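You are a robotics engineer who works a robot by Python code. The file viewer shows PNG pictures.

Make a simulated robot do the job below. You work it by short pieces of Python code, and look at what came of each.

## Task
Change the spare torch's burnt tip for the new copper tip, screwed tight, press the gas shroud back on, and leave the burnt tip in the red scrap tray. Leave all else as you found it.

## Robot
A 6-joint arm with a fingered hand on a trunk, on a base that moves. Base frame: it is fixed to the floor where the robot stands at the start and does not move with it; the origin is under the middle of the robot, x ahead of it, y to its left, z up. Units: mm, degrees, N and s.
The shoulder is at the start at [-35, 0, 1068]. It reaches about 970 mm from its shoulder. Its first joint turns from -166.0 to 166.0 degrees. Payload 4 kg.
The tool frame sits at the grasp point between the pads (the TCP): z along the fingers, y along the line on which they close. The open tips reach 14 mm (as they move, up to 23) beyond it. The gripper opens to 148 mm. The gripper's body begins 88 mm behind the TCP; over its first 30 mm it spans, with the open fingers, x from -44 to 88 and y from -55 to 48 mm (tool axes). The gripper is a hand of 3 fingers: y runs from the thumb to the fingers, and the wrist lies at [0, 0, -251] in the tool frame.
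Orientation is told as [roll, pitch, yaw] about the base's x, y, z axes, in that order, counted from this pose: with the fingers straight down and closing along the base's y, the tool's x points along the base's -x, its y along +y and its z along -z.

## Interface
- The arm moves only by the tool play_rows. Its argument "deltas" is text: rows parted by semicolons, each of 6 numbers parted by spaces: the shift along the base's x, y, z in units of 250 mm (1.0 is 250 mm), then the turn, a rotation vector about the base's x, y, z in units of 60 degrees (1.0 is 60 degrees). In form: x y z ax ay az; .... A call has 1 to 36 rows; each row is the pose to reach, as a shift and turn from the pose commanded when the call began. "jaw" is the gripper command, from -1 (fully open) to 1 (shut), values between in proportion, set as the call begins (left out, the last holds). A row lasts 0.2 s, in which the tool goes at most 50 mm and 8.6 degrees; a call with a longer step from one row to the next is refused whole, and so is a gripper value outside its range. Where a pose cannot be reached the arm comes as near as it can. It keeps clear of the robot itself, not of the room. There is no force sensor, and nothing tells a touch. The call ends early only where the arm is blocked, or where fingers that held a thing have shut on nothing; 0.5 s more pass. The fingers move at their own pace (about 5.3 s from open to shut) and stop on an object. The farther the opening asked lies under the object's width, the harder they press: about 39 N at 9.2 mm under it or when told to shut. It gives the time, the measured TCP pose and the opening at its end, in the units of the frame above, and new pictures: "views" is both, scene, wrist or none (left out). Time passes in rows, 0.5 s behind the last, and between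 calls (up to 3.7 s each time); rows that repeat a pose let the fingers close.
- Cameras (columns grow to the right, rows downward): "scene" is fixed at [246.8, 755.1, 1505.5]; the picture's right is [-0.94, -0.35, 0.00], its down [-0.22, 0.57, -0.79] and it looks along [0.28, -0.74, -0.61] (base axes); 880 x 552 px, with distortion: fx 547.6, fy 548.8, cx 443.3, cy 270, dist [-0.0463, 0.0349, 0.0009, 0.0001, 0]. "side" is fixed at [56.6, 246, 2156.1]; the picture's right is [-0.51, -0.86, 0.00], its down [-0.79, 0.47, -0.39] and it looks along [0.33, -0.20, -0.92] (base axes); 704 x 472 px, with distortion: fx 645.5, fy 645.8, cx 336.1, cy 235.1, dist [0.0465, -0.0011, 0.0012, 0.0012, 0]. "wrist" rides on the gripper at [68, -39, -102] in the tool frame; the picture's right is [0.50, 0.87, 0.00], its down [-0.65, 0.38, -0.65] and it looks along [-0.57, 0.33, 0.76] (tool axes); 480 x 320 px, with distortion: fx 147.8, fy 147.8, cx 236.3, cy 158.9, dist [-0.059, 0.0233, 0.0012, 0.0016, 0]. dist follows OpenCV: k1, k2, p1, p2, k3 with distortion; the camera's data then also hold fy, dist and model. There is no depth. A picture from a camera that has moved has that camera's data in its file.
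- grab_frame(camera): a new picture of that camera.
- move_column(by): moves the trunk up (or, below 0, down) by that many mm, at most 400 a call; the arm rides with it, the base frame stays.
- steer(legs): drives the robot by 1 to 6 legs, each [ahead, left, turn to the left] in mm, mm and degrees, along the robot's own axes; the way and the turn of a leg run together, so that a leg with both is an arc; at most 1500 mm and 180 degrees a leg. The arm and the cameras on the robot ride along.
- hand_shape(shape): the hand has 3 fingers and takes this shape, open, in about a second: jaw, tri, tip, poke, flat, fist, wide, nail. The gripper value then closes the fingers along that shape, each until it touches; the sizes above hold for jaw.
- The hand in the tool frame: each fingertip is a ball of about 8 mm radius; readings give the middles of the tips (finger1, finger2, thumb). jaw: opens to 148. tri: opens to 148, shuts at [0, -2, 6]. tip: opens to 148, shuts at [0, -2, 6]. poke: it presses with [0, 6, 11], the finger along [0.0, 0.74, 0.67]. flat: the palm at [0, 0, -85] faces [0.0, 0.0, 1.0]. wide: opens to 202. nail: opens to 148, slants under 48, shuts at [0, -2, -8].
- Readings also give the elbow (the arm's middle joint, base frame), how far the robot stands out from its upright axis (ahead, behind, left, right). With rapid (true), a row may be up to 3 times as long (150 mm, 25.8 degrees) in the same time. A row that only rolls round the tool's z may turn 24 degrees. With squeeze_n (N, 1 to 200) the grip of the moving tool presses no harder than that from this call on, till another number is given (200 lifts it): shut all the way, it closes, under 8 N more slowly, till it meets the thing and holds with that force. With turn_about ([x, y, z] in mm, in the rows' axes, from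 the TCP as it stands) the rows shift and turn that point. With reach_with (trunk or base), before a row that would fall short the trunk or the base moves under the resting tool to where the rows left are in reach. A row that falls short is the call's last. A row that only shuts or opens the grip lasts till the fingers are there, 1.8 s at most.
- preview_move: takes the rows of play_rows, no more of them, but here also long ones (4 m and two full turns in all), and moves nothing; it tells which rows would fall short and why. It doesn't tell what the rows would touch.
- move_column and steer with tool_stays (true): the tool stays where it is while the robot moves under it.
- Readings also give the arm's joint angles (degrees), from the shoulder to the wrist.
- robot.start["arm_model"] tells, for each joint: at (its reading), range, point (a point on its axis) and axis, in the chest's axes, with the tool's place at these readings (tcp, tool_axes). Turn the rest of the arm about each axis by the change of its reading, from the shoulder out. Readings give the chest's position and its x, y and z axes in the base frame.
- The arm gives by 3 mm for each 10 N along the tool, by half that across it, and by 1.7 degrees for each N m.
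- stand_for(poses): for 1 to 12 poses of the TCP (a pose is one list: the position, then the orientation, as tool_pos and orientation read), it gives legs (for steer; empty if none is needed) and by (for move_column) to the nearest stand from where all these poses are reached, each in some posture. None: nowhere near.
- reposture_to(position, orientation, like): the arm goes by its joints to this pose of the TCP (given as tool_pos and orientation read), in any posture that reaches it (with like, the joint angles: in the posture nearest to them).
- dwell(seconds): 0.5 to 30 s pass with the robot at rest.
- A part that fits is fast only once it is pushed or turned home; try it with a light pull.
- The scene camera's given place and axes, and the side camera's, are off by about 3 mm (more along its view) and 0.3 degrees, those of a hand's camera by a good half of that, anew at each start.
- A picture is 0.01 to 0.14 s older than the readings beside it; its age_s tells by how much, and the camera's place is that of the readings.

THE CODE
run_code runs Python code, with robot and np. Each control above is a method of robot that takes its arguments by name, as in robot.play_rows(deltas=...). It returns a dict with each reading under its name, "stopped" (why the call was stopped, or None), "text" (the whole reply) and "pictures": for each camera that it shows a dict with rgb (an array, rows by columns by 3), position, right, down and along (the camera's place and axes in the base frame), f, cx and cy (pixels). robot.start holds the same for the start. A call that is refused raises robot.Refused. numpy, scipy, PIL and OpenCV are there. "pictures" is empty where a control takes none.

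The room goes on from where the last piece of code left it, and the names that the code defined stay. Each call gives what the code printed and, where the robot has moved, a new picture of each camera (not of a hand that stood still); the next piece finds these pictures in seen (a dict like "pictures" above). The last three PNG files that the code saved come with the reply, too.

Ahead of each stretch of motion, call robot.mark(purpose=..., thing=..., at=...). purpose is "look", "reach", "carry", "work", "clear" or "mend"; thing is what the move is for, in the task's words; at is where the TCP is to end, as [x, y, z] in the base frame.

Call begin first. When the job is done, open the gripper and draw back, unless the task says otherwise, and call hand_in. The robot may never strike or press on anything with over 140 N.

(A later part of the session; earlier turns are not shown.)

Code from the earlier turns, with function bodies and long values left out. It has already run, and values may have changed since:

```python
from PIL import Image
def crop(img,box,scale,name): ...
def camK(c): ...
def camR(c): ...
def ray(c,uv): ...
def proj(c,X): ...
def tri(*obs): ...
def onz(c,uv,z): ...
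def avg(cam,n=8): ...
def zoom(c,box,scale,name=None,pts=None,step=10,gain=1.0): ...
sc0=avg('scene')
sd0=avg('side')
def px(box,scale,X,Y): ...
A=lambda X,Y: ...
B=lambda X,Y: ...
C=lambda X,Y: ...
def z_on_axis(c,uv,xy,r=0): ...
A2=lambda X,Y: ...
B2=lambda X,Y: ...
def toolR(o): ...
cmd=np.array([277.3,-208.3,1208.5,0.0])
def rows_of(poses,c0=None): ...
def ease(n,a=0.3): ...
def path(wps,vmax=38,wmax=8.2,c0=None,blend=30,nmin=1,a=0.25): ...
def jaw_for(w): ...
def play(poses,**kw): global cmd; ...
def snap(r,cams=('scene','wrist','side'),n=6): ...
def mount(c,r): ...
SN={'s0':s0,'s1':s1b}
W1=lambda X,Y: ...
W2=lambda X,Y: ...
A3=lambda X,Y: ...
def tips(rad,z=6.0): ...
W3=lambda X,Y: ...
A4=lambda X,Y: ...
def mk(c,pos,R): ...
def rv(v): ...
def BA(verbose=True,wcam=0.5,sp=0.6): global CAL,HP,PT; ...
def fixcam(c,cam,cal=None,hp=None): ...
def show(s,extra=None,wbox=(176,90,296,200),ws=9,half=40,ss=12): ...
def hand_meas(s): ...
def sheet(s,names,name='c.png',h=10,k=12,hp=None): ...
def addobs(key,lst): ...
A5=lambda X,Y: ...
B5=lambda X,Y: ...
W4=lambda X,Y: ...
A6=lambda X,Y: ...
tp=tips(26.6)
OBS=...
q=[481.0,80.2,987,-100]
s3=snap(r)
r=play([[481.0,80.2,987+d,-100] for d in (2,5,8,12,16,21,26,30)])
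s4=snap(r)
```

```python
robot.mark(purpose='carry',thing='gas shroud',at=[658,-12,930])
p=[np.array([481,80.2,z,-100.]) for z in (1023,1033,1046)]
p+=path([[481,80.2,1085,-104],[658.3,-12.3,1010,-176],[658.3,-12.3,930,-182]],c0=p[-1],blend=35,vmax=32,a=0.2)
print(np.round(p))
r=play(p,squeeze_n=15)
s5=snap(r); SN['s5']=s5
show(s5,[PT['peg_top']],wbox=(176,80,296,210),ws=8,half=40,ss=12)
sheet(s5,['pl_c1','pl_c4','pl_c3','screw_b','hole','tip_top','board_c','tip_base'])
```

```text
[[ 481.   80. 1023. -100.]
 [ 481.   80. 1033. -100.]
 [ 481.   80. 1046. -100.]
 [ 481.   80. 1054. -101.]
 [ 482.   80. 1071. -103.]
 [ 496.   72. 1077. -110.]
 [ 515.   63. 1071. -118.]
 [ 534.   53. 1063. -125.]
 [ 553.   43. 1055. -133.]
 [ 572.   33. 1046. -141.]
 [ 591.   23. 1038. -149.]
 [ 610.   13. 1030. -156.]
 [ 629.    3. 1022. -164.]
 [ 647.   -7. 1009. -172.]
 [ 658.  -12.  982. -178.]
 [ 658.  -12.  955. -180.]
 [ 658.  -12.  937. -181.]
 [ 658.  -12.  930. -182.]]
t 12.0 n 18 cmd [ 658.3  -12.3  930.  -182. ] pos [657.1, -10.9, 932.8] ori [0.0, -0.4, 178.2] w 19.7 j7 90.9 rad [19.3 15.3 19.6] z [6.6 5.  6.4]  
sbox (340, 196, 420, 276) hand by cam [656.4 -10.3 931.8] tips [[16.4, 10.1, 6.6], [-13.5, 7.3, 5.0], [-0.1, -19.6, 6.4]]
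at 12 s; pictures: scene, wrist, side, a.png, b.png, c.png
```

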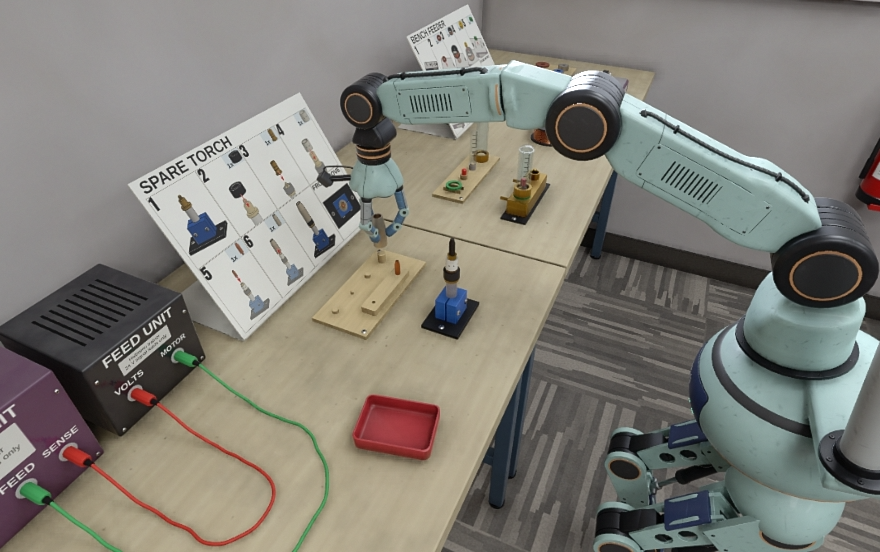

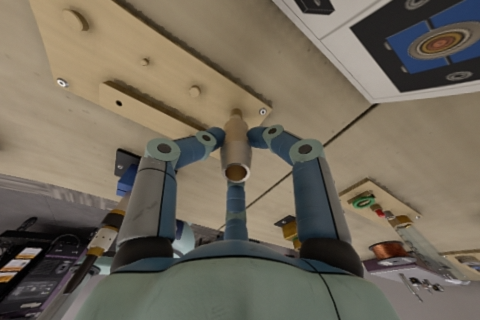

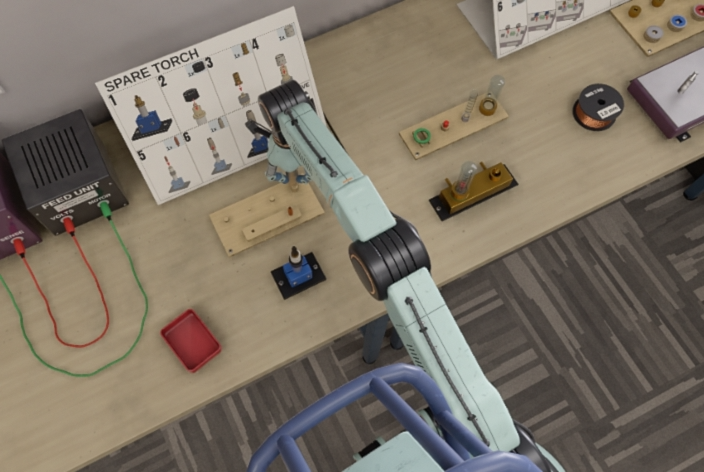

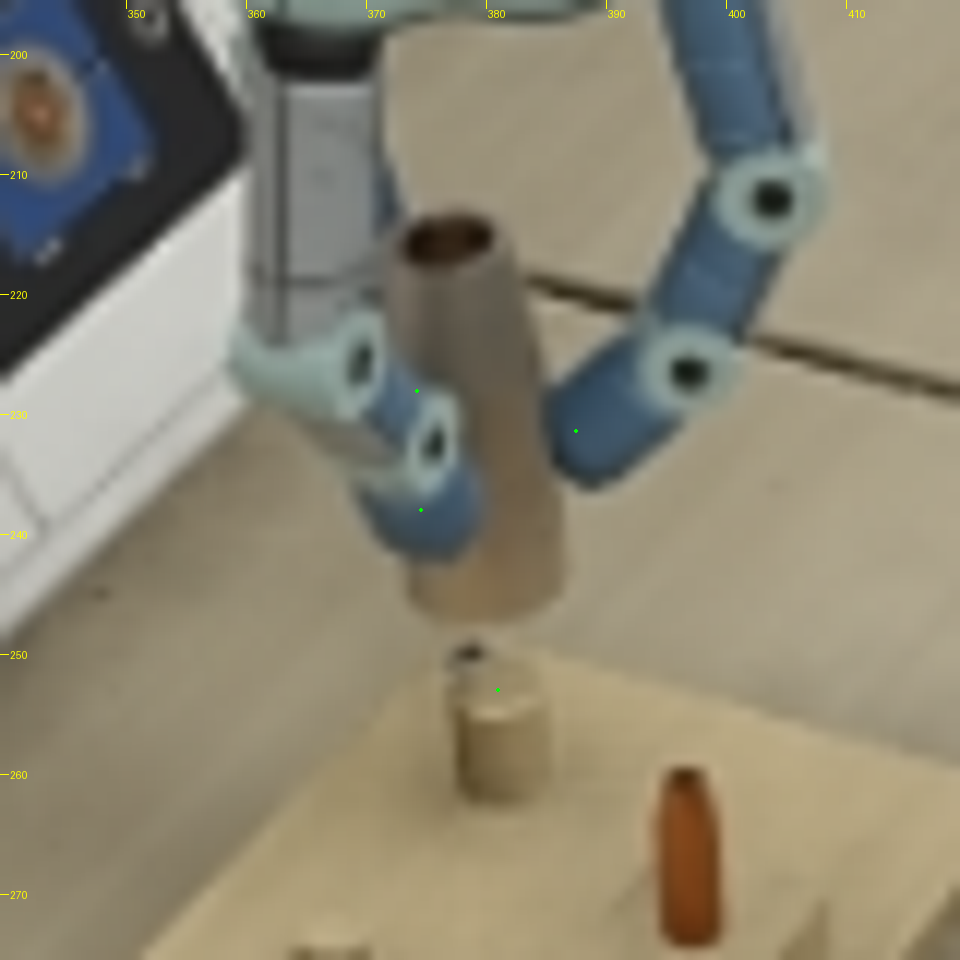

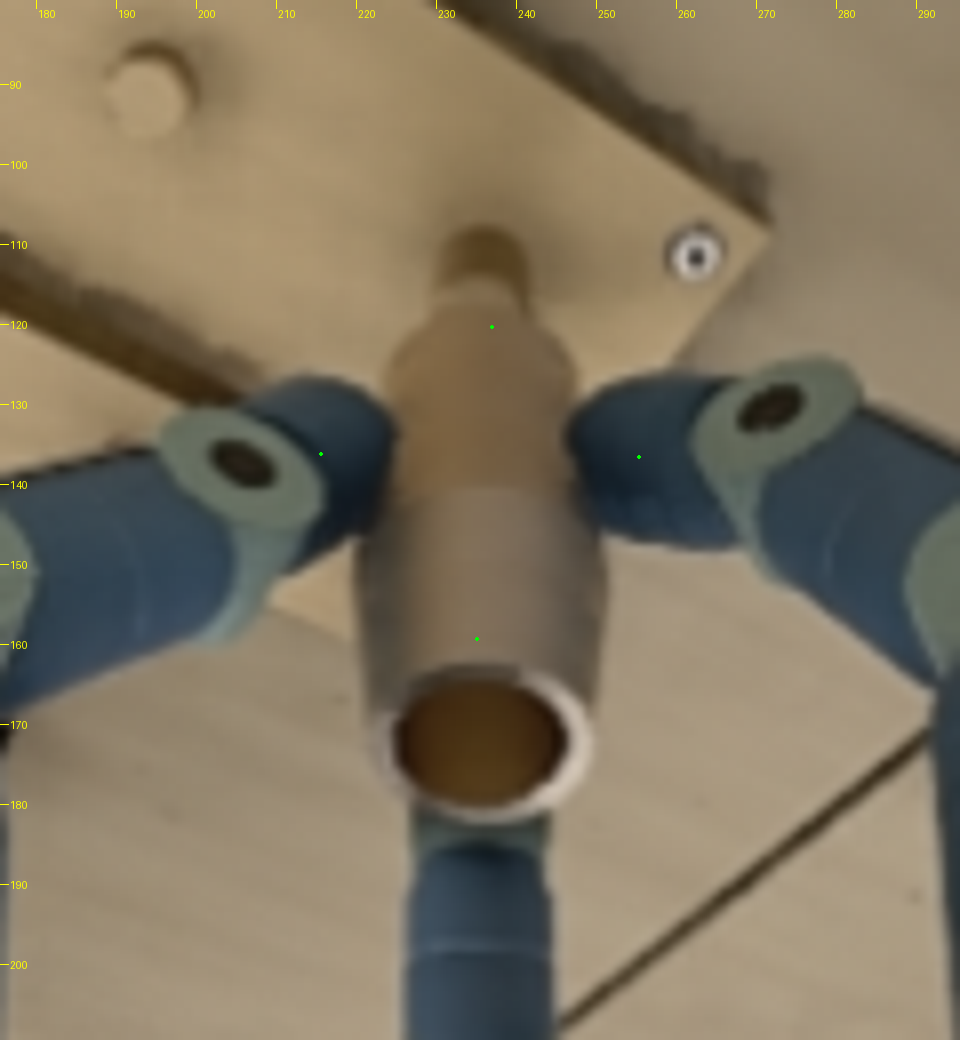

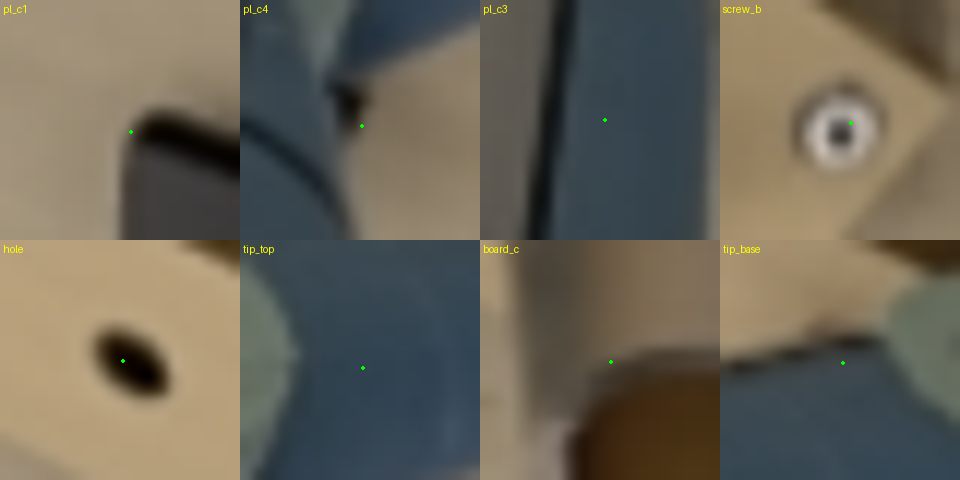

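```python
addobs('s5',[('pl_c1',132,131,.7),('screw_b',841,133,.4),('hole',132,364,.3)])
W5=lambda X,Y:px((176,80),8,X,Y); A7=lambda X,Y:px((340,196),12,X,Y)
OBS+=[('s5','wrist','peg_top',W5(481,322),(.3,.8)),('s5','wrist','peg2',W5(147,97),.5),('s0','scene','peg2',A5(404,357),.5),('s0','side','peg2',B(334,258),.5)]
BA()
SC=fixcam(sc0,'scene'); SD=fixcam(sd0,'side')
xy=PT['peg_top'][:2]
print('shroud bottom',z_on_axis(SC,A7(488,623),xy,13),'top',z_on_axis(SC,A7(449,240),xy),'peg foot',z_on_axis(SC,A7(508,804),xy,7.5))
print('on torch bottom',z_on_axis(SC,A(779,441),PT['shroud_top'][:2],13))
c=fixcam(s5['wrist'],'wrist',hp=HP['s5']); print(tri((c,W5(481,743)),(SC,A7(449,240))))
zoom(s5['scene'],(422,230,482,300),14,'a.png')
zoom(s5['side'],(270,235,330,300),14,'b.png')
zoom(s5['wrist'],(40,140,160,310),6,'c.png',gain=1.4)
```

```text
cost 35.9 113 {'scene': array([ 0.33, -2.08,  2.71,  0.02,  0.41, -0.14]), 'side': array([ 0.08,  0.38, -5.32, -0.08,  0.23, -0.15]), 'wrist': array([-0.99,  0.41,  0.04, -0.06,  0.06, -0.04])}
blk_c [461.9 105.  898.9] [0.8 0.9 1.6]
board_c [575.6 -40.2 857.6] [1.  1.2 1.7]
hole [611.8 116.3 869.9] [0.6 0.6 0.8]
peg2 [660.9  43.5 864.4] [0.7 0.7 1.2]
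peg_top [657.1 -10.8 876.8] [0.7 0.6 1.2]
pl_c1 [517.6 127.  855. ] [0.7 0.6 1. ]
pl_c2 [449.3 131.7 855. ] [0.6 0.7 1. ]
pl_c3 [442.   34.1 855. ] [0.7 0.8 1.1]
pl_c4 [509.8  29.5 854.9] [1.2 1.1 1.2]
screw_b [675.9 -38.  859.7] [0.6 0.8 1.3]
screw_b2 [600.3 178.1 858.9] [1.  0.7 1.4]
screw_t [482.4 121.  858.3] [0.7 0.7 1.6]
shroud_top [ 479.9   81.2 1017.4] [0.5 0.6 0.8]
tip_base [605.1  27.2 869.7] [0.8 0.8 1. ]
tip_top [605.2  27.2 900.2] [0.8 0.8 1.2]
s0 fit [ 277.6 -207.7 1208.7] cam [ 277.4 -207.4 1209. ] read [ 277.3 -208.3 1208.5] cmd [ 277.3 -208.3 1208.5    0. ] zaxis [0.01 0.1 ]
s1 fit [ 484.7   82.9 1040.3] cam [ 485.2   83.  1040.4] read [ 485.     82.88 1040.84] cmd [ 485.3   82.7 1040.  -100. ] zaxis [-0.24 -0.26]
s2 fit [479.   82.2 988.6] cam [478.1  82.5 988.4] read [480.12  82.28 988.32] cmd [ 480.3   81.2  987.  -100. ] zaxis [-0.23 -0.25]
s3 fit [480.   80.6 988.6] cam [479.8  81.  988.5] read [480.22  80.08 988.74] cmd [ 481.    80.2  987.  -100. ] zaxis [-0.18 -0.21]
s5 fit [657.3 -10.9 932. ] cam [656.4 -10.3 931.8] read [657.58 -11.46 931.68] cmd [ 658.3  -12.3  930.  -182. ] zaxis [-0.38 -0.  ]
[('s0', 'scene', 'shroud_top', array([-0.1,  0.6])), ('s1', 'wrist', 'f', array([ 0.2, -1. ])), ('s2', 'wrist', 'f', array([-1.1, -0.2])), ('s2', 'wrist', 'f', array([1.1, 0.1])), ('s2', 'scene', 'f', array([-0.8, -0.4]))]
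shroud bottom (np.float64(899.7), 0.46) top (np.float64(963.1), 1.84) peg foot (np.float64(859.5), -0.48)
on torch bottom (np.float64(954.9), -0.03)
(array([659.46867888, -10.32557579, 962.0058035 ]), [0.76, 0.76])
at 12 s; pictures: a.png, b.png, c.png
```

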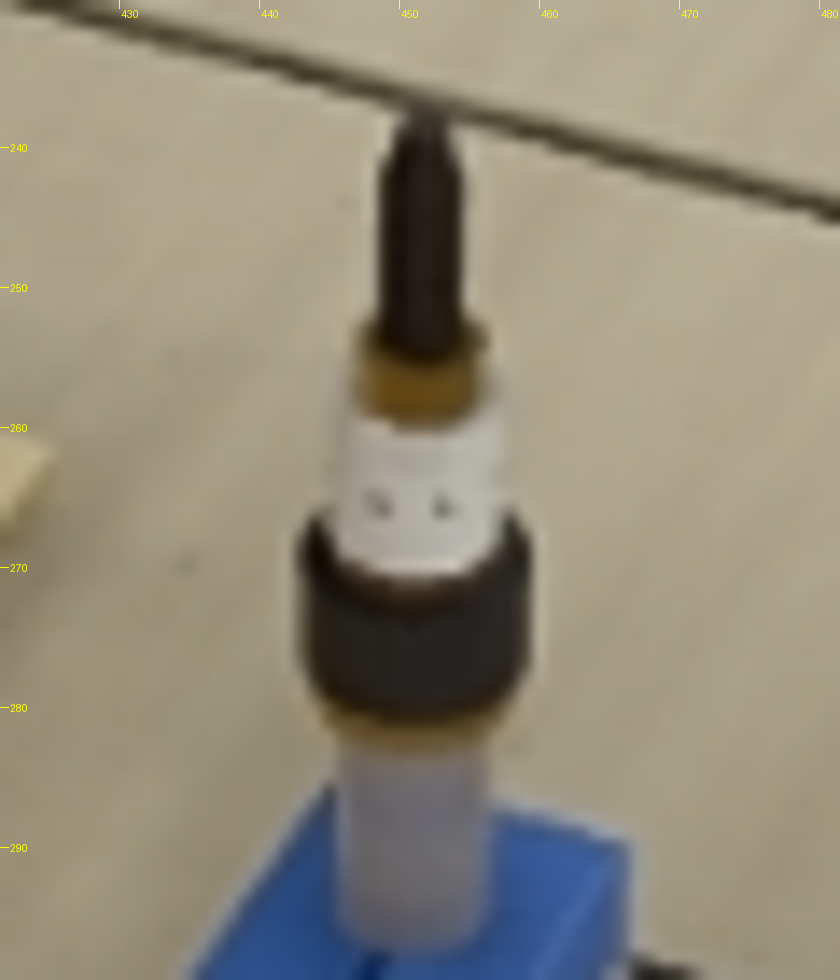

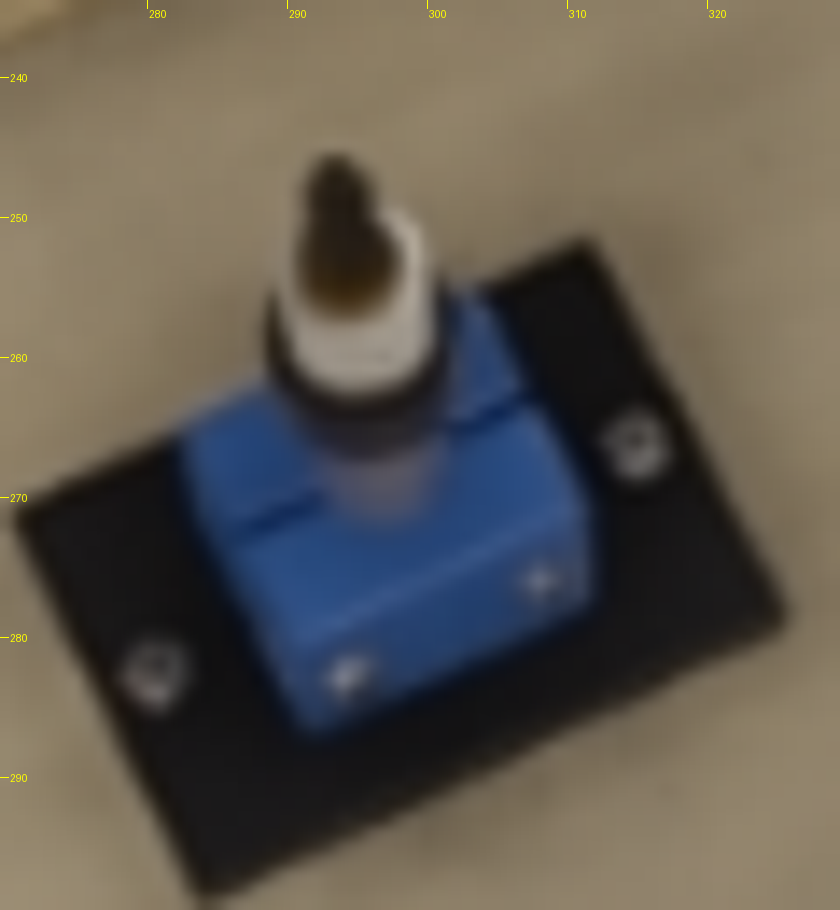

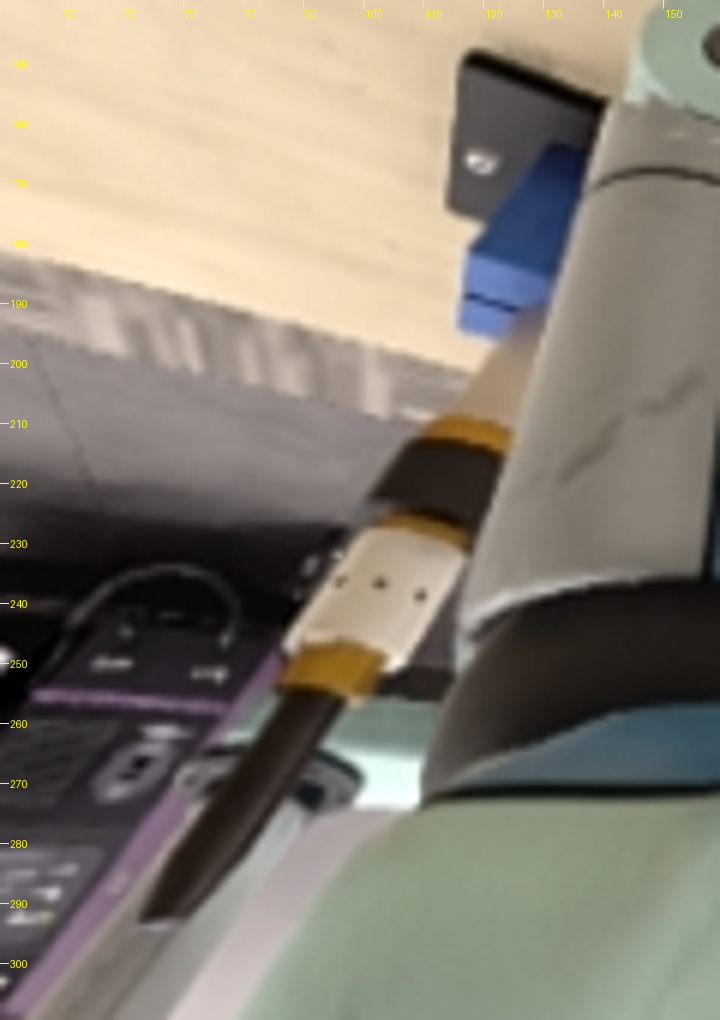

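```python
A8=lambda X,Y:px((422,230),14,X,Y); W6=lambda X,Y:px((40,140),6,X,Y)
print('old top',tri((SC,A8(423,122)),(c,W6(162,921))),'base',tri((SC,A8(420,338)),(c,W6(320,692))))
robot.mark(purpose='carry',thing='gas shroud',at=[658,-12,889])
r=play([[657.8,-12.3,z,-182] for z in (923,913,904,897,892,889)])
s6=snap(r); SN['s6']=s6
show(s6,[PT['peg_top']],wbox=(176,80,296,210),ws=8,half=40,ss=12)
```

```text
old top (array([ 480.63715689,   80.35105523, 1013.5984903 ]), [1.07, 1.07]) base (array([480.54070593,  80.4798036 , 983.58403175]), [1.05, 1.05])
t 13.7 n 6 cmd [ 657.8  -12.3  889.  -182. ] pos [657.5, -12.0, 891.6] ori [-0.2, -0.3, 178.3] w 20.3 j7 90.8 rad [19.3 16.1 19.6] z [6.6 4.8 6.4]  
sbox (341, 213, 421, 293) hand by cam [656.2 -11.4 891.1] tips [[16.4, 10.1, 6.6], [-14.3, 7.5, 4.8], [-0.1, -19.6, 6.4]]
at 14 s; pictures: scene, wrist, side, a.png, b.png
```

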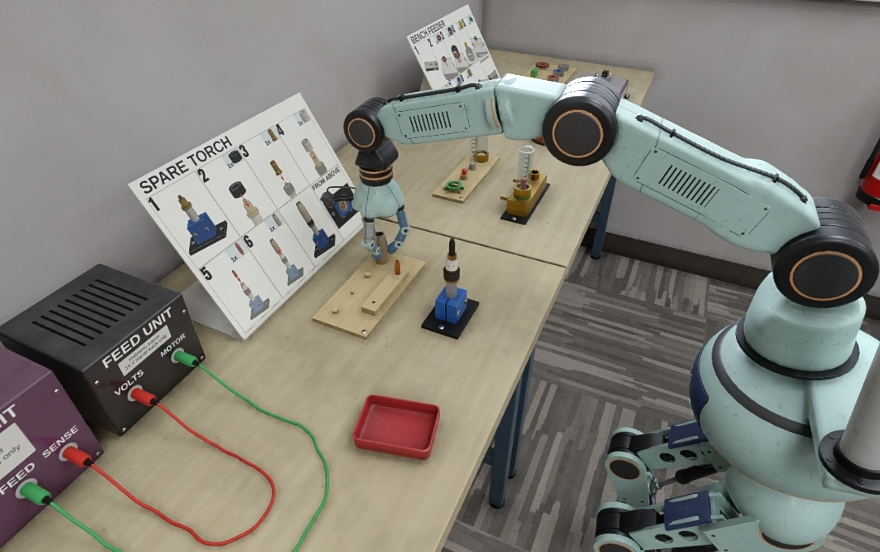

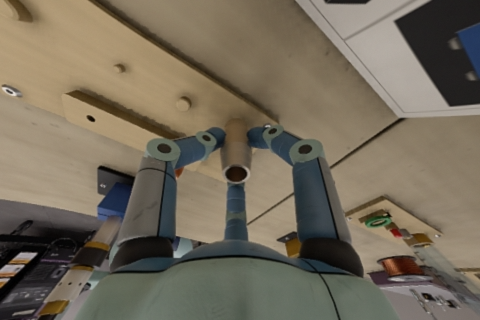

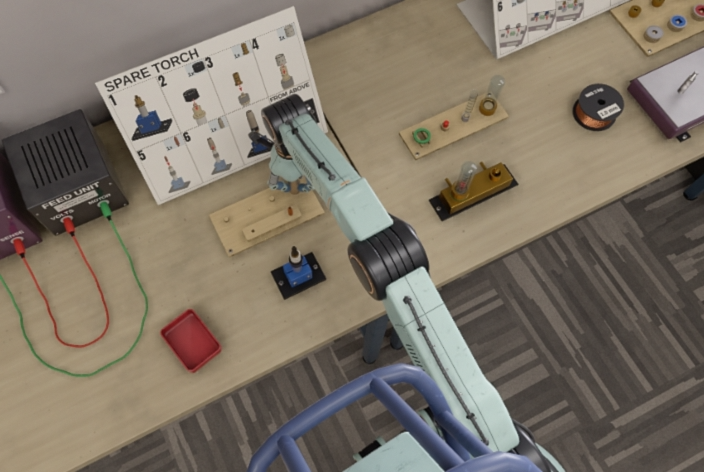

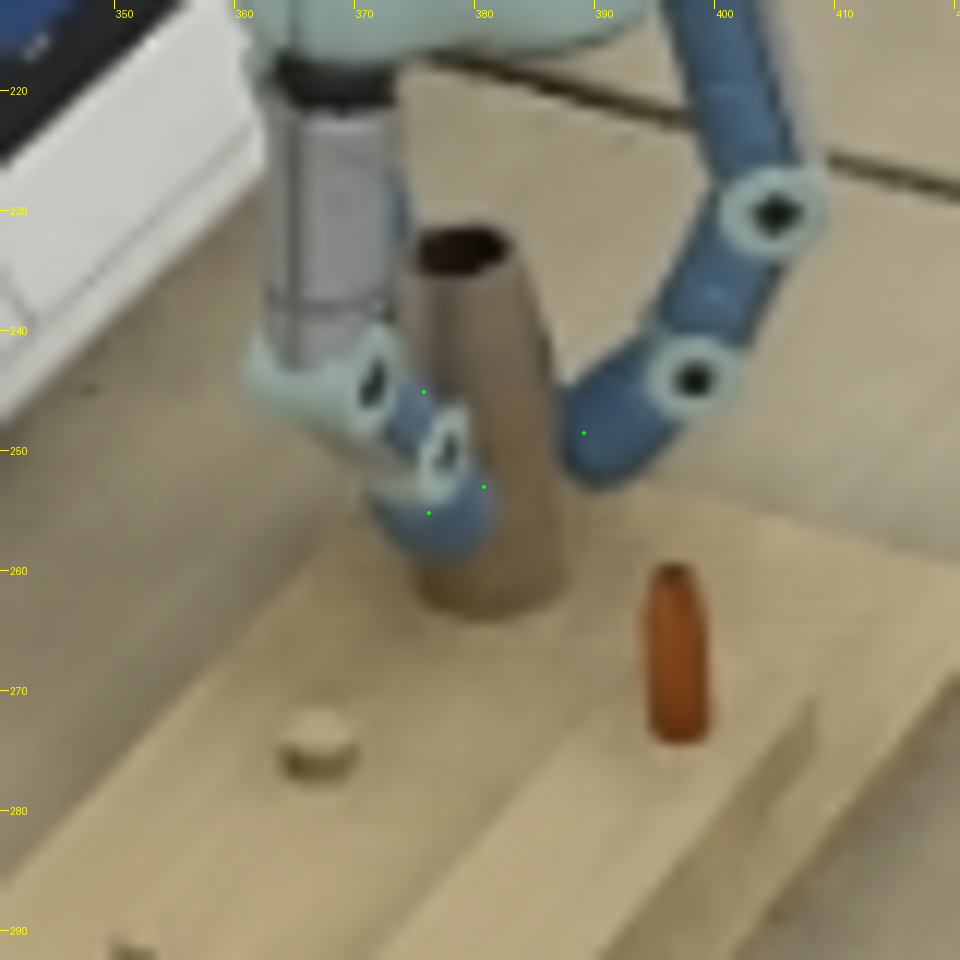

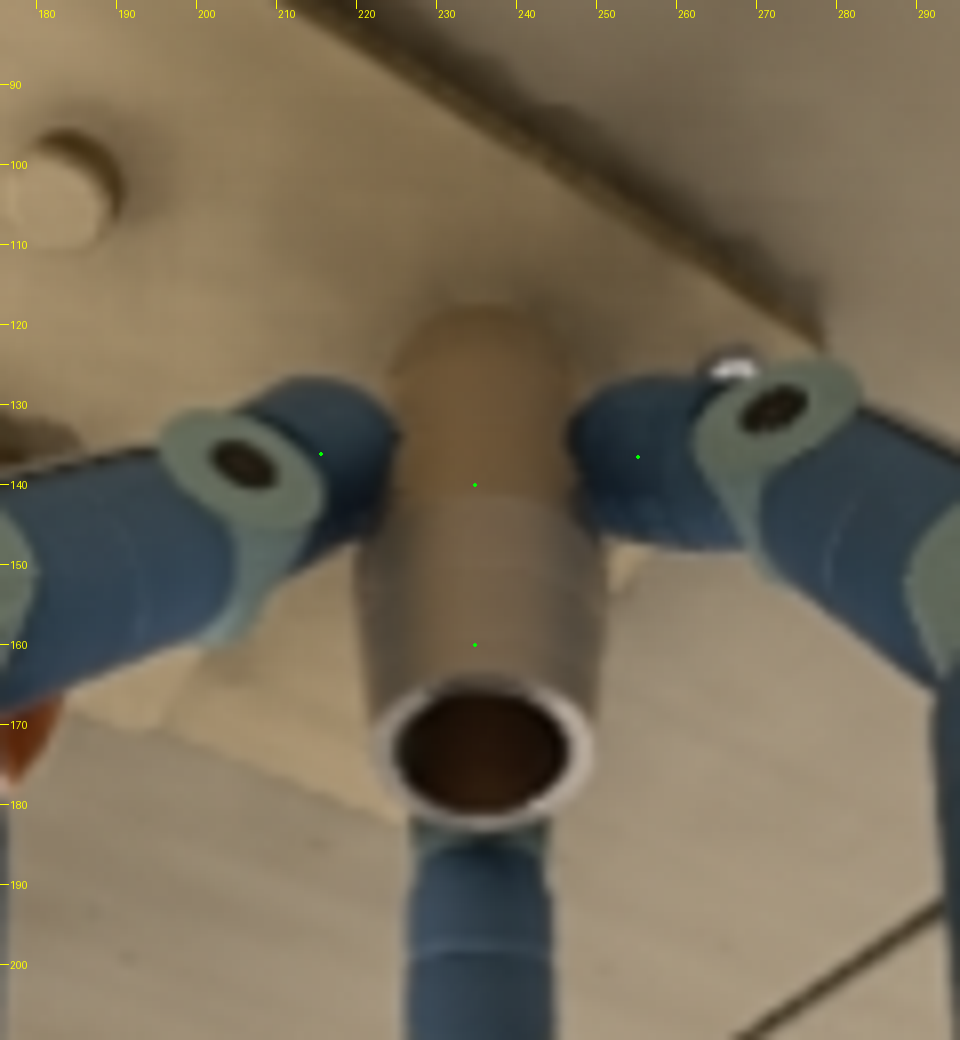

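```python
robot.mark(purpose='clear',thing='gas shroud',at=[658,-12,950])
r=play([cmd.copy()],jaw=jaw_for(38))
r=play([[657.8,-12.3,z,-182] for z in (897,915,937,955)])
s7=snap(r); SN['s7']=s7
robot.mark(purpose='reach',thing='burnt tip',at=[480,81,1002])
p=path([[640,-3,1060,-195],[481,80.2,1062,-240],[481,80.2,1001.5,-244]],blend=32,vmax=36)
print(np.round(p))
r=play(p,jaw=jaw_for(22))
s8=snap(r); SN['s8']=s8
show(s8,[[480.2,80.9,1013.6],[480.2,80.9,983.6]],wbox=(196,105,276,185),ws=12,half=32,ss=14)
sheet(s8,['pl_c1','pl_c2','pl_c3','pl_c4','hole','tip_top','board_c','screw_b2'])
```

```text
t 14.7 n 1 cmd [ 657.8  -12.3  889.  -182. ] pos [657.5, -12.2, 892.2] ori [0.0, -0.4, 178.2] w 38.1 j7 90.8 rad [28.3 27.1 28.6] z [5.7 5.8 6.1]  
t 16.0 n 4 cmd [ 657.8  -12.3  955.  -182. ] pos [658.6, -10.8, 956.5] ori [-0.2, -0.1, 178.3] w 37.4 j7 90.8 rad [28.3 27.1 28.6] z [5.7 5.8 6.1]  
[[ 656.  -12.  963. -183.]
 [ 653.  -10.  981. -185.]
 [ 649.   -8. 1009. -189.]
 [ 642.   -4. 1041. -193.]
 [ 621.    7. 1059. -200.]
 [ 594.   21. 1061. -208.]
 [ 567.   35. 1061. -216.]
 [ 540.   49. 1061. -223.]
 [ 513.   64. 1062. -231.]
 [ 488.   77. 1054. -239.]
 [ 481.   80. 1027. -242.]
 [ 481.   80. 1009. -243.]
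 [ 481.   80. 1002. -244.]]
t 19.0 n 13 cmd [ 481.    80.2 1001.5 -244. ] pos [480.8, 82.5, 1004.3] ori [0.1, 0.1, 116.2] w 21.3 j7 164.5 rad [18.3 18.6 18.9] z [6.  6.1 6.6]  
sbox (419, 220, 483, 284) hand by cam [ 479.8   82.5 1003.1] tips [[15.9, 9.0, 6.0], [-16.1, 9.3, 6.1], [0.3, -18.9, 6.6]]
at 19 s; pictures: scene, wrist, side, a.png, b.png, c.png
```

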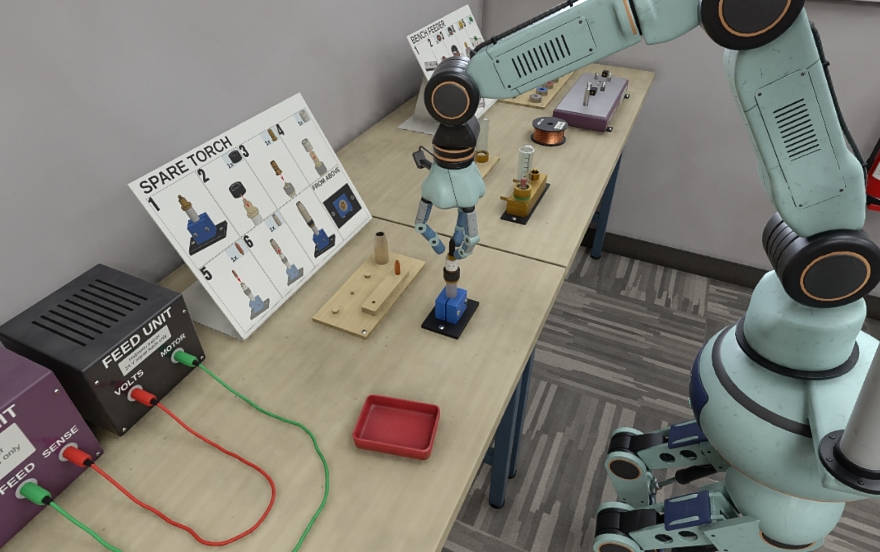

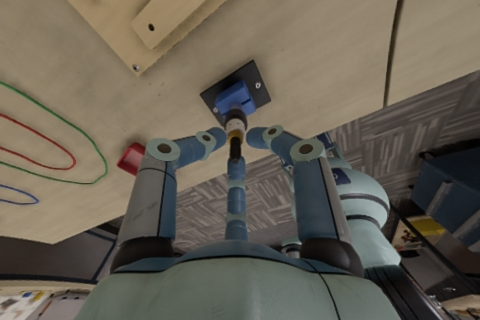

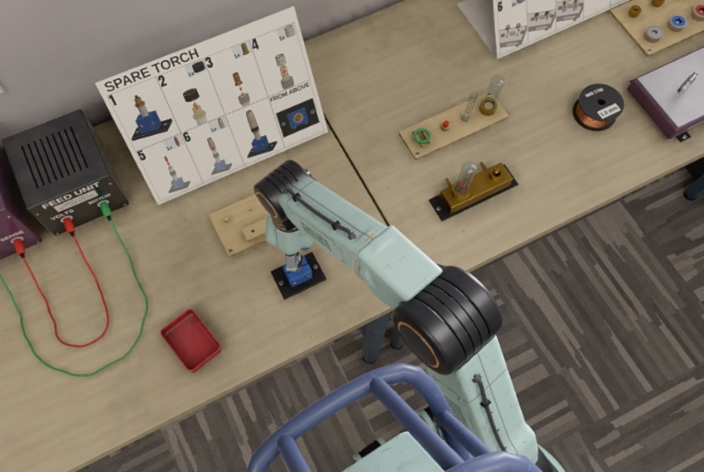

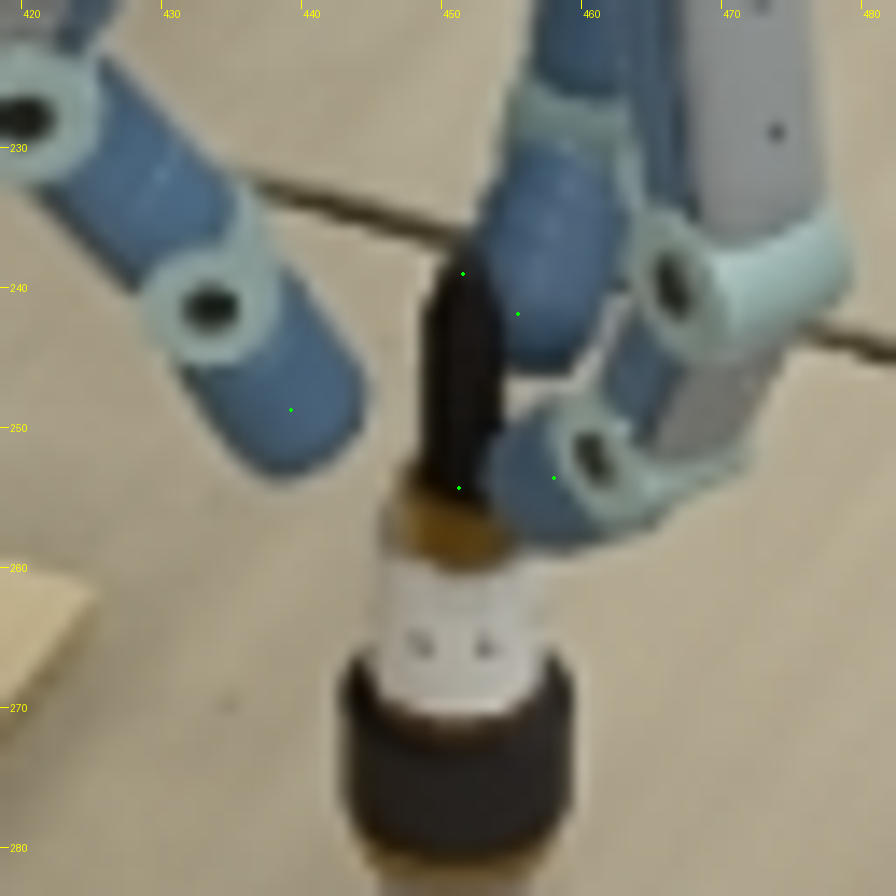

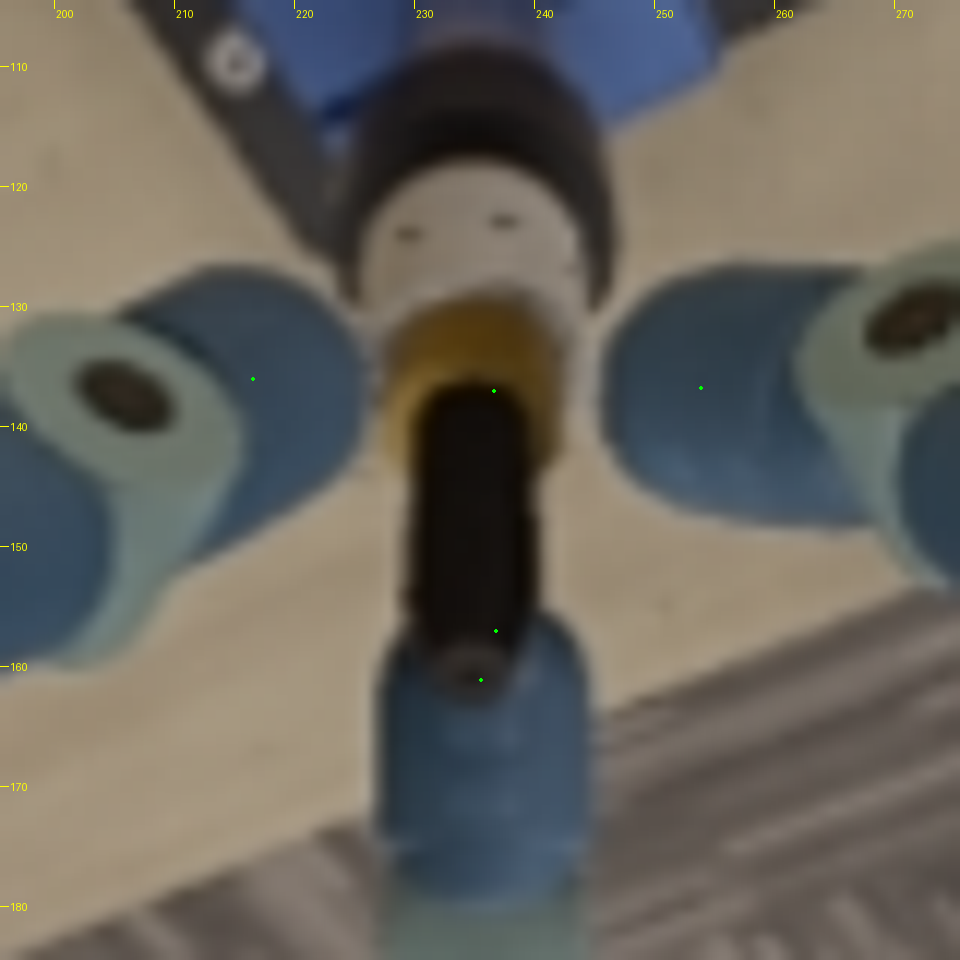

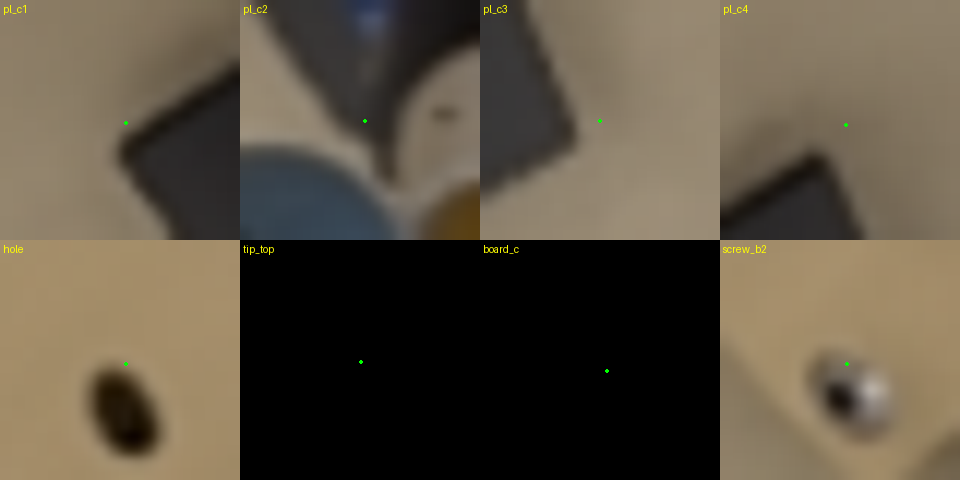

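```python
addobs('s8',[('pl_c1',115,152,.5),('pl_c3',581,146,.5),('pl_c4',823,155,.5),('hole',124,412,.3),('screw_b2',846,396,.5)])
W7=lambda X,Y:px((196,105),12,X,Y); A9=lambda X,Y:px((419,220),14,X,Y); B8=lambda X,Y:px((270,235),14,X,Y)
tp=tips(18.8)
OBS+=[('s8','wrist','old_top',W7(471,676),.3),('s8','wrist','screw_t',W7(235,61),.4),('s5','wrist','old_top',W6(162,921),.6),('s5','scene','old_top',A8(423,122),(.2,.4)),('s5','side','old_top',B8(334,172),.5),
('s1','wrist','old_top',W1(362,947),.3),('s2','wrist','old_top',W4(483,587),.3),('s3','wrist','old_top',W4(478,571),.3),('s3','wrist','shroud_top',W4(477,592),.3),
('s5','wrist','screw_t',W6(482,160),.5),
('s8','wrist',tp['f1'],W7(724,393),.6),('s8','wrist',tp['th'],W7(244,388),.6),('s8','wrist',tp['f2'],W7(485,703),(.3,.8)),
('s8','scene',tp['th'],A9(288,402),.3),('s8','scene',tp['f1'],A9(540,299),.4),('s8','scene',tp['f2'],A9(556,476),.4)]
BA()
for k in('s1','s2','s3','s8'): print(HP[k][1].T@(PT['old_top']-HP[k][0]))
```

```text
cost 57.2 152 {'scene': array([-0.15, -1.89,  2.27, -0.  ,  0.4 , -0.11]), 'side': array([-0.1 ,  0.43, -4.31, -0.05,  0.24, -0.14]), 'wrist': array([-0.19, -0.08, -1.07, -0.04,  0.04, -0.08])}
blk_c [461.5 105.9 899.7] [0.8 0.9 1.6]
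board_c [575.4 -39.4 858.1] [0.9 1.2 1.6]
hole [611.2 117.5 870.9] [0.5 0.5 0.7]
old_top [ 479.7   81.8 1015.2] [0.3 0.5 0.6]
peg2 [660.6  44.4 865. ] [0.7 0.6 1.1]
peg_top [657.  -10.4 877.2] [0.7 0.6 1.1]
pl_c1 [517.  128.1 856.3] [0.5 0.5 0.8]
pl_c2 [448.9 132.7 856. ] [0.5 0.6 0.8]
pl_c3 [441.6  35.2 856. ] [0.5 0.6 0.9]
pl_c4 [509.7  30.9 855.8] [0.7 0.7 1. ]
screw_b [675.8 -37.7 860.1] [0.6 0.7 1.2]
screw_b2 [599.7 179.1 859.9] [0.7 0.6 1.1]
screw_t [482.  122.  859.2] [0.5 0.5 0.9]
shroud_top [ 479.6   81.9 1018. ] [0.4 0.5 0.7]
tip_base [604.8  28.2 870.6] [0.8 0.8 0.9]
tip_top [604.8  28.1 901. ] [0.8 0.8 1.2]
s0 fit [ 277.6 -207.4 1208.8] cam [ 277.4 -207.4 1209. ] read [ 277.3 -208.3 1208.5] cmd [ 277.3 -208.3 1208.5    0. ] zaxis [0.01 0.12]
s1 fit [ 484.6   83.1 1040.2] cam [ 485.2   83.  1040.4] read [ 485.     82.88 1040.84] cmd [ 485.3   82.7 1040.  -100. ] zaxis [-0.25 -0.25]
s2 fit [478.9  82.4 988.4] cam [478.1  82.5 988.4] read [480.12  82.28 988.32] cmd [ 480.3   81.2  987.  -100. ] zaxis [-0.23 -0.25]
s3 fit [480.1  80.7 988.5] cam [479.8  81.  988.5] read [480.22  80.08 988.74] cmd [ 481.    80.2  987.  -100. ] zaxis [-0.18 -0.21]
s5 fit [656.9 -10.7 933. ] cam [656.4 -10.3 931.8] read [657.58 -11.46 931.68] cmd [ 658.3  -12.3  930.  -182. ] zaxis [-0.4   0.01]
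s6 fit [656.9 -11.7 890.9] cam [656.2 -11.4 891.1] read [657.62 -12.12 890.56] cmd [ 657.8  -12.3  889.  -182. ] zaxis [-0.33  0.09]
s7 fit [658.1 -11.2 955.7] cam [657.8 -10.9 955.5] read [658.28 -11.4  955.9 ] cmd [ 657.8  -12.3  955.  -182. ] zaxis [-0.12  0.08]
s8 fit [ 480.8   80.3 1002.8] cam [ 479.8   82.5 1003.1] read [ 480.88   81.58 1003.18] cmd [ 481.    80.2 1001.5 -244. ] zaxis [-0.01 -0.06]
[('s0', 'scene', 'shroud_top', array([-0.1,  0.5])), ('s1', 'wrist', 'f', array([ 0.2, -1.2])), ('s1', 'wrist', 'f', array([-1.2,  0.3])), ('s2', 'wrist', 'f', array([-1.4,  0.1])), ('s2', 'wrist', 'f', array([1.5, 0.3])), ('s2', 'scene', 'f', array([-0.8, -0.3])), ('s8', 'wrist', 'f', array([-1.4, -0.3])), ('s8', 'wrist', 'f', array([-0.3, -1.8])), ('s8', 'scene', 'f', array([-1.3,  0.4]))]
[-1.98558448 -4.58056083 24.99899569]
[ -0.65116626   0.73911806 -26.83198825]
[  0.83697454  -0.67373874 -26.78581661]
[ -1.76379554   0.36829274 -12.47069645]
at 19 s; pictures: none, as the robot has not moved
```

```python
robot.mark(purpose='reach',thing='burnt tip',at=[480,81.5,1001.5])
q=[480.2,81.5,1001.5,-244]
r=play([q,q],jaw=1,squeeze_n=39)
s9=snap(r)
robot.mark(purpose='work',thing='burnt tip',at=[480,81.5,1001.5])
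r=play([[480.2,81.5,1001.5,-244+d] for d in (4,11,21,34,49,62)])
s10=snap(r)
def pair(ss,wbox=(206,112,266,177),sbox=(428,230,476,280)):
    ims=[zoom(s['wrist'],wbox,9,gain=1.7) for s in ss]; im=Image.new('RGB',(sum(i.width for i in ims),ims[0].height))
    for k,i in enumerate(ims): im.paste(i,(k*i.width,0))
    im.save('b.png')
    ims=[zoom(s['scene'],sbox,11,gain=1.2) for s in ss]; im=Image.new('RGB',(sum(i.width for i in ims),ims[0].height))
    for k,i in enumerate(ims): im.paste(i,(k*i.width,0))
    im.save('a.png')
pair([s9,s10]); print(s9['r']['fingertips'],r['fingertips'])
```

```text
t 20.0 n 2 cmd [ 480.2   81.5 1001.5 -244. ] pos [479.1, 83.2, 1003.3] ori [0.1, 0.1, 116.2] w 5.6 j7 164.6 rad [10.   8.9 10.3] z [4.8 4.5 6.2]  
t 21.7 n 6 cmd [ 480.2   81.5 1001.5 -182. ] pos [482.2, 84.5, 1001.1] ori [0.0, 0.2, 178.2] w 5.4 j7 102.5 rad [11.5 11.7  8. ] z [3.5 1.3 4.2]  
[[8.5, 5.2, 4.8], [-7.5, 4.7, 4.5], [-0.5, -10.3, 6.2]] [[-1.5, 11.4, 3.5], [-8.2, -8.3, 1.3], [0.0, -8.0, 4.2]]
at 22 s; pictures: scene, wrist, side, b.png, a.png
```

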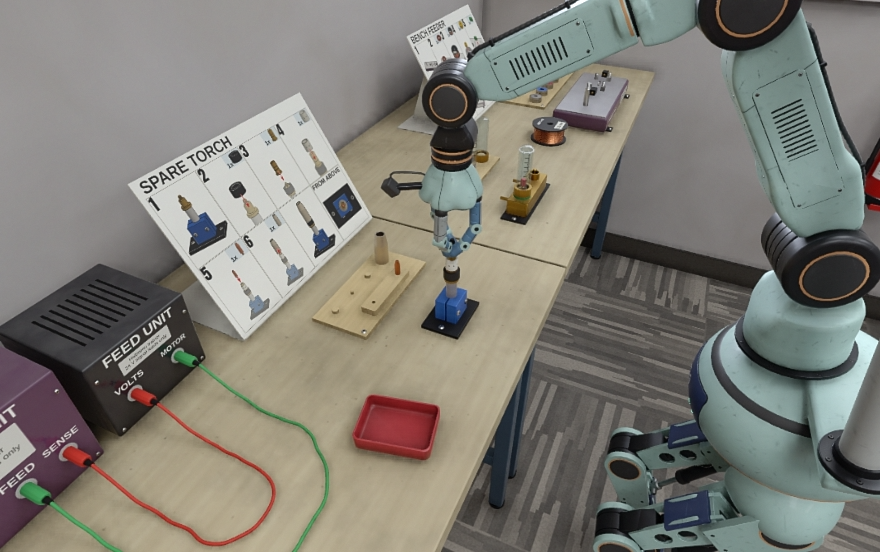

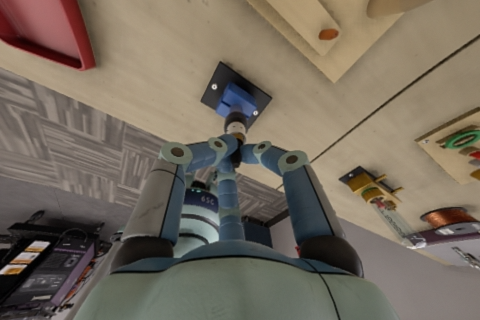

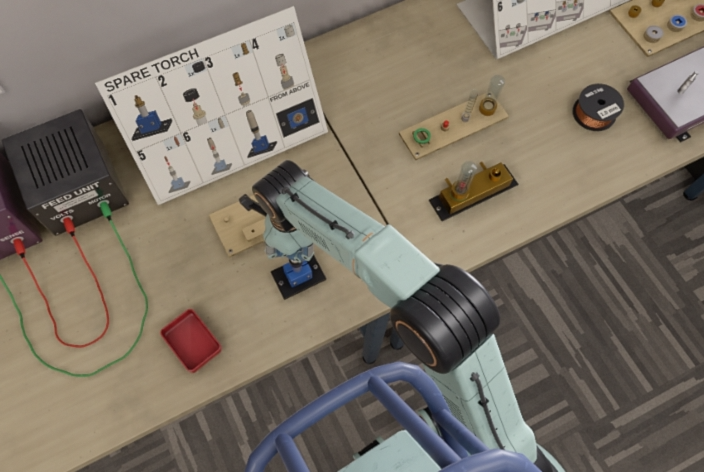

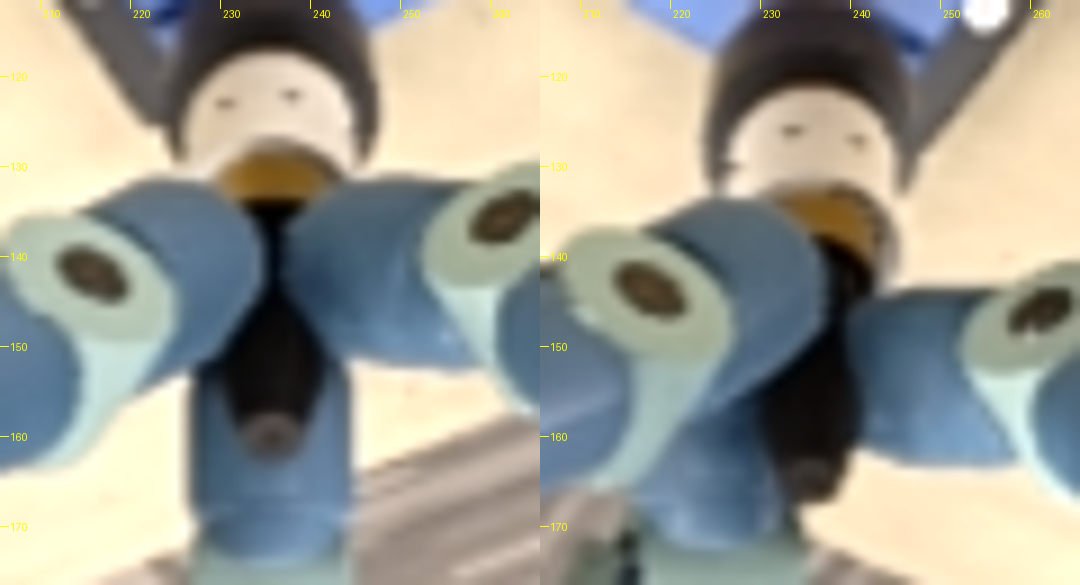

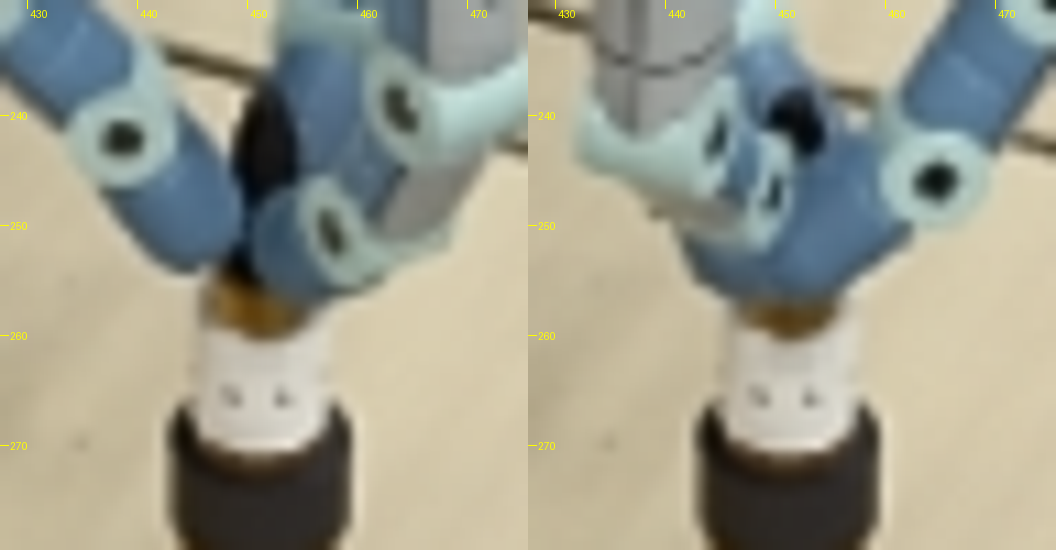

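```python
robot.mark(purpose='mend',thing='burnt tip',at=[480,81.5,1001.5])
q=cmd.copy()
r=play([q],jaw=jaw_for(17)); print(r['fingertips'])
s11=snap(r)
r=play([q],jaw=1,squeeze_n=14); print(r['fingertips'])
s12=snap(r)
pair([s11,s12])
```

```text
t 23.0 n 1 cmd [ 480.2   81.5 1001.5 -182. ] pos [478.7, 82.7, 1003.4] ori [0.1, 0.0, 177.8] w 15.6 j7 102.9 rad [14.7 14.3 14.8] z [5.5 3.9 4.9]  
[[9.8, 11.0, 5.5], [-14.2, 1.9, 3.9], [-0.7, -14.8, 4.9]]
t 24.0 n 1 cmd [ 480.2   81.5 1001.5 -182. ] pos [478.5, 83.6, 1002.1] ori [0.1, 0.0, 177.8] w 5.2 j7 102.9 rad [10.2 10.3  9.9] z [5.5 6.3 6.3]  
[[8.3, 5.9, 5.5], [-9.0, 5.1, 6.3], [0.0, -9.9, 6.3]]
at 24 s; pictures: scene, wrist, side, b.png, a.png
```

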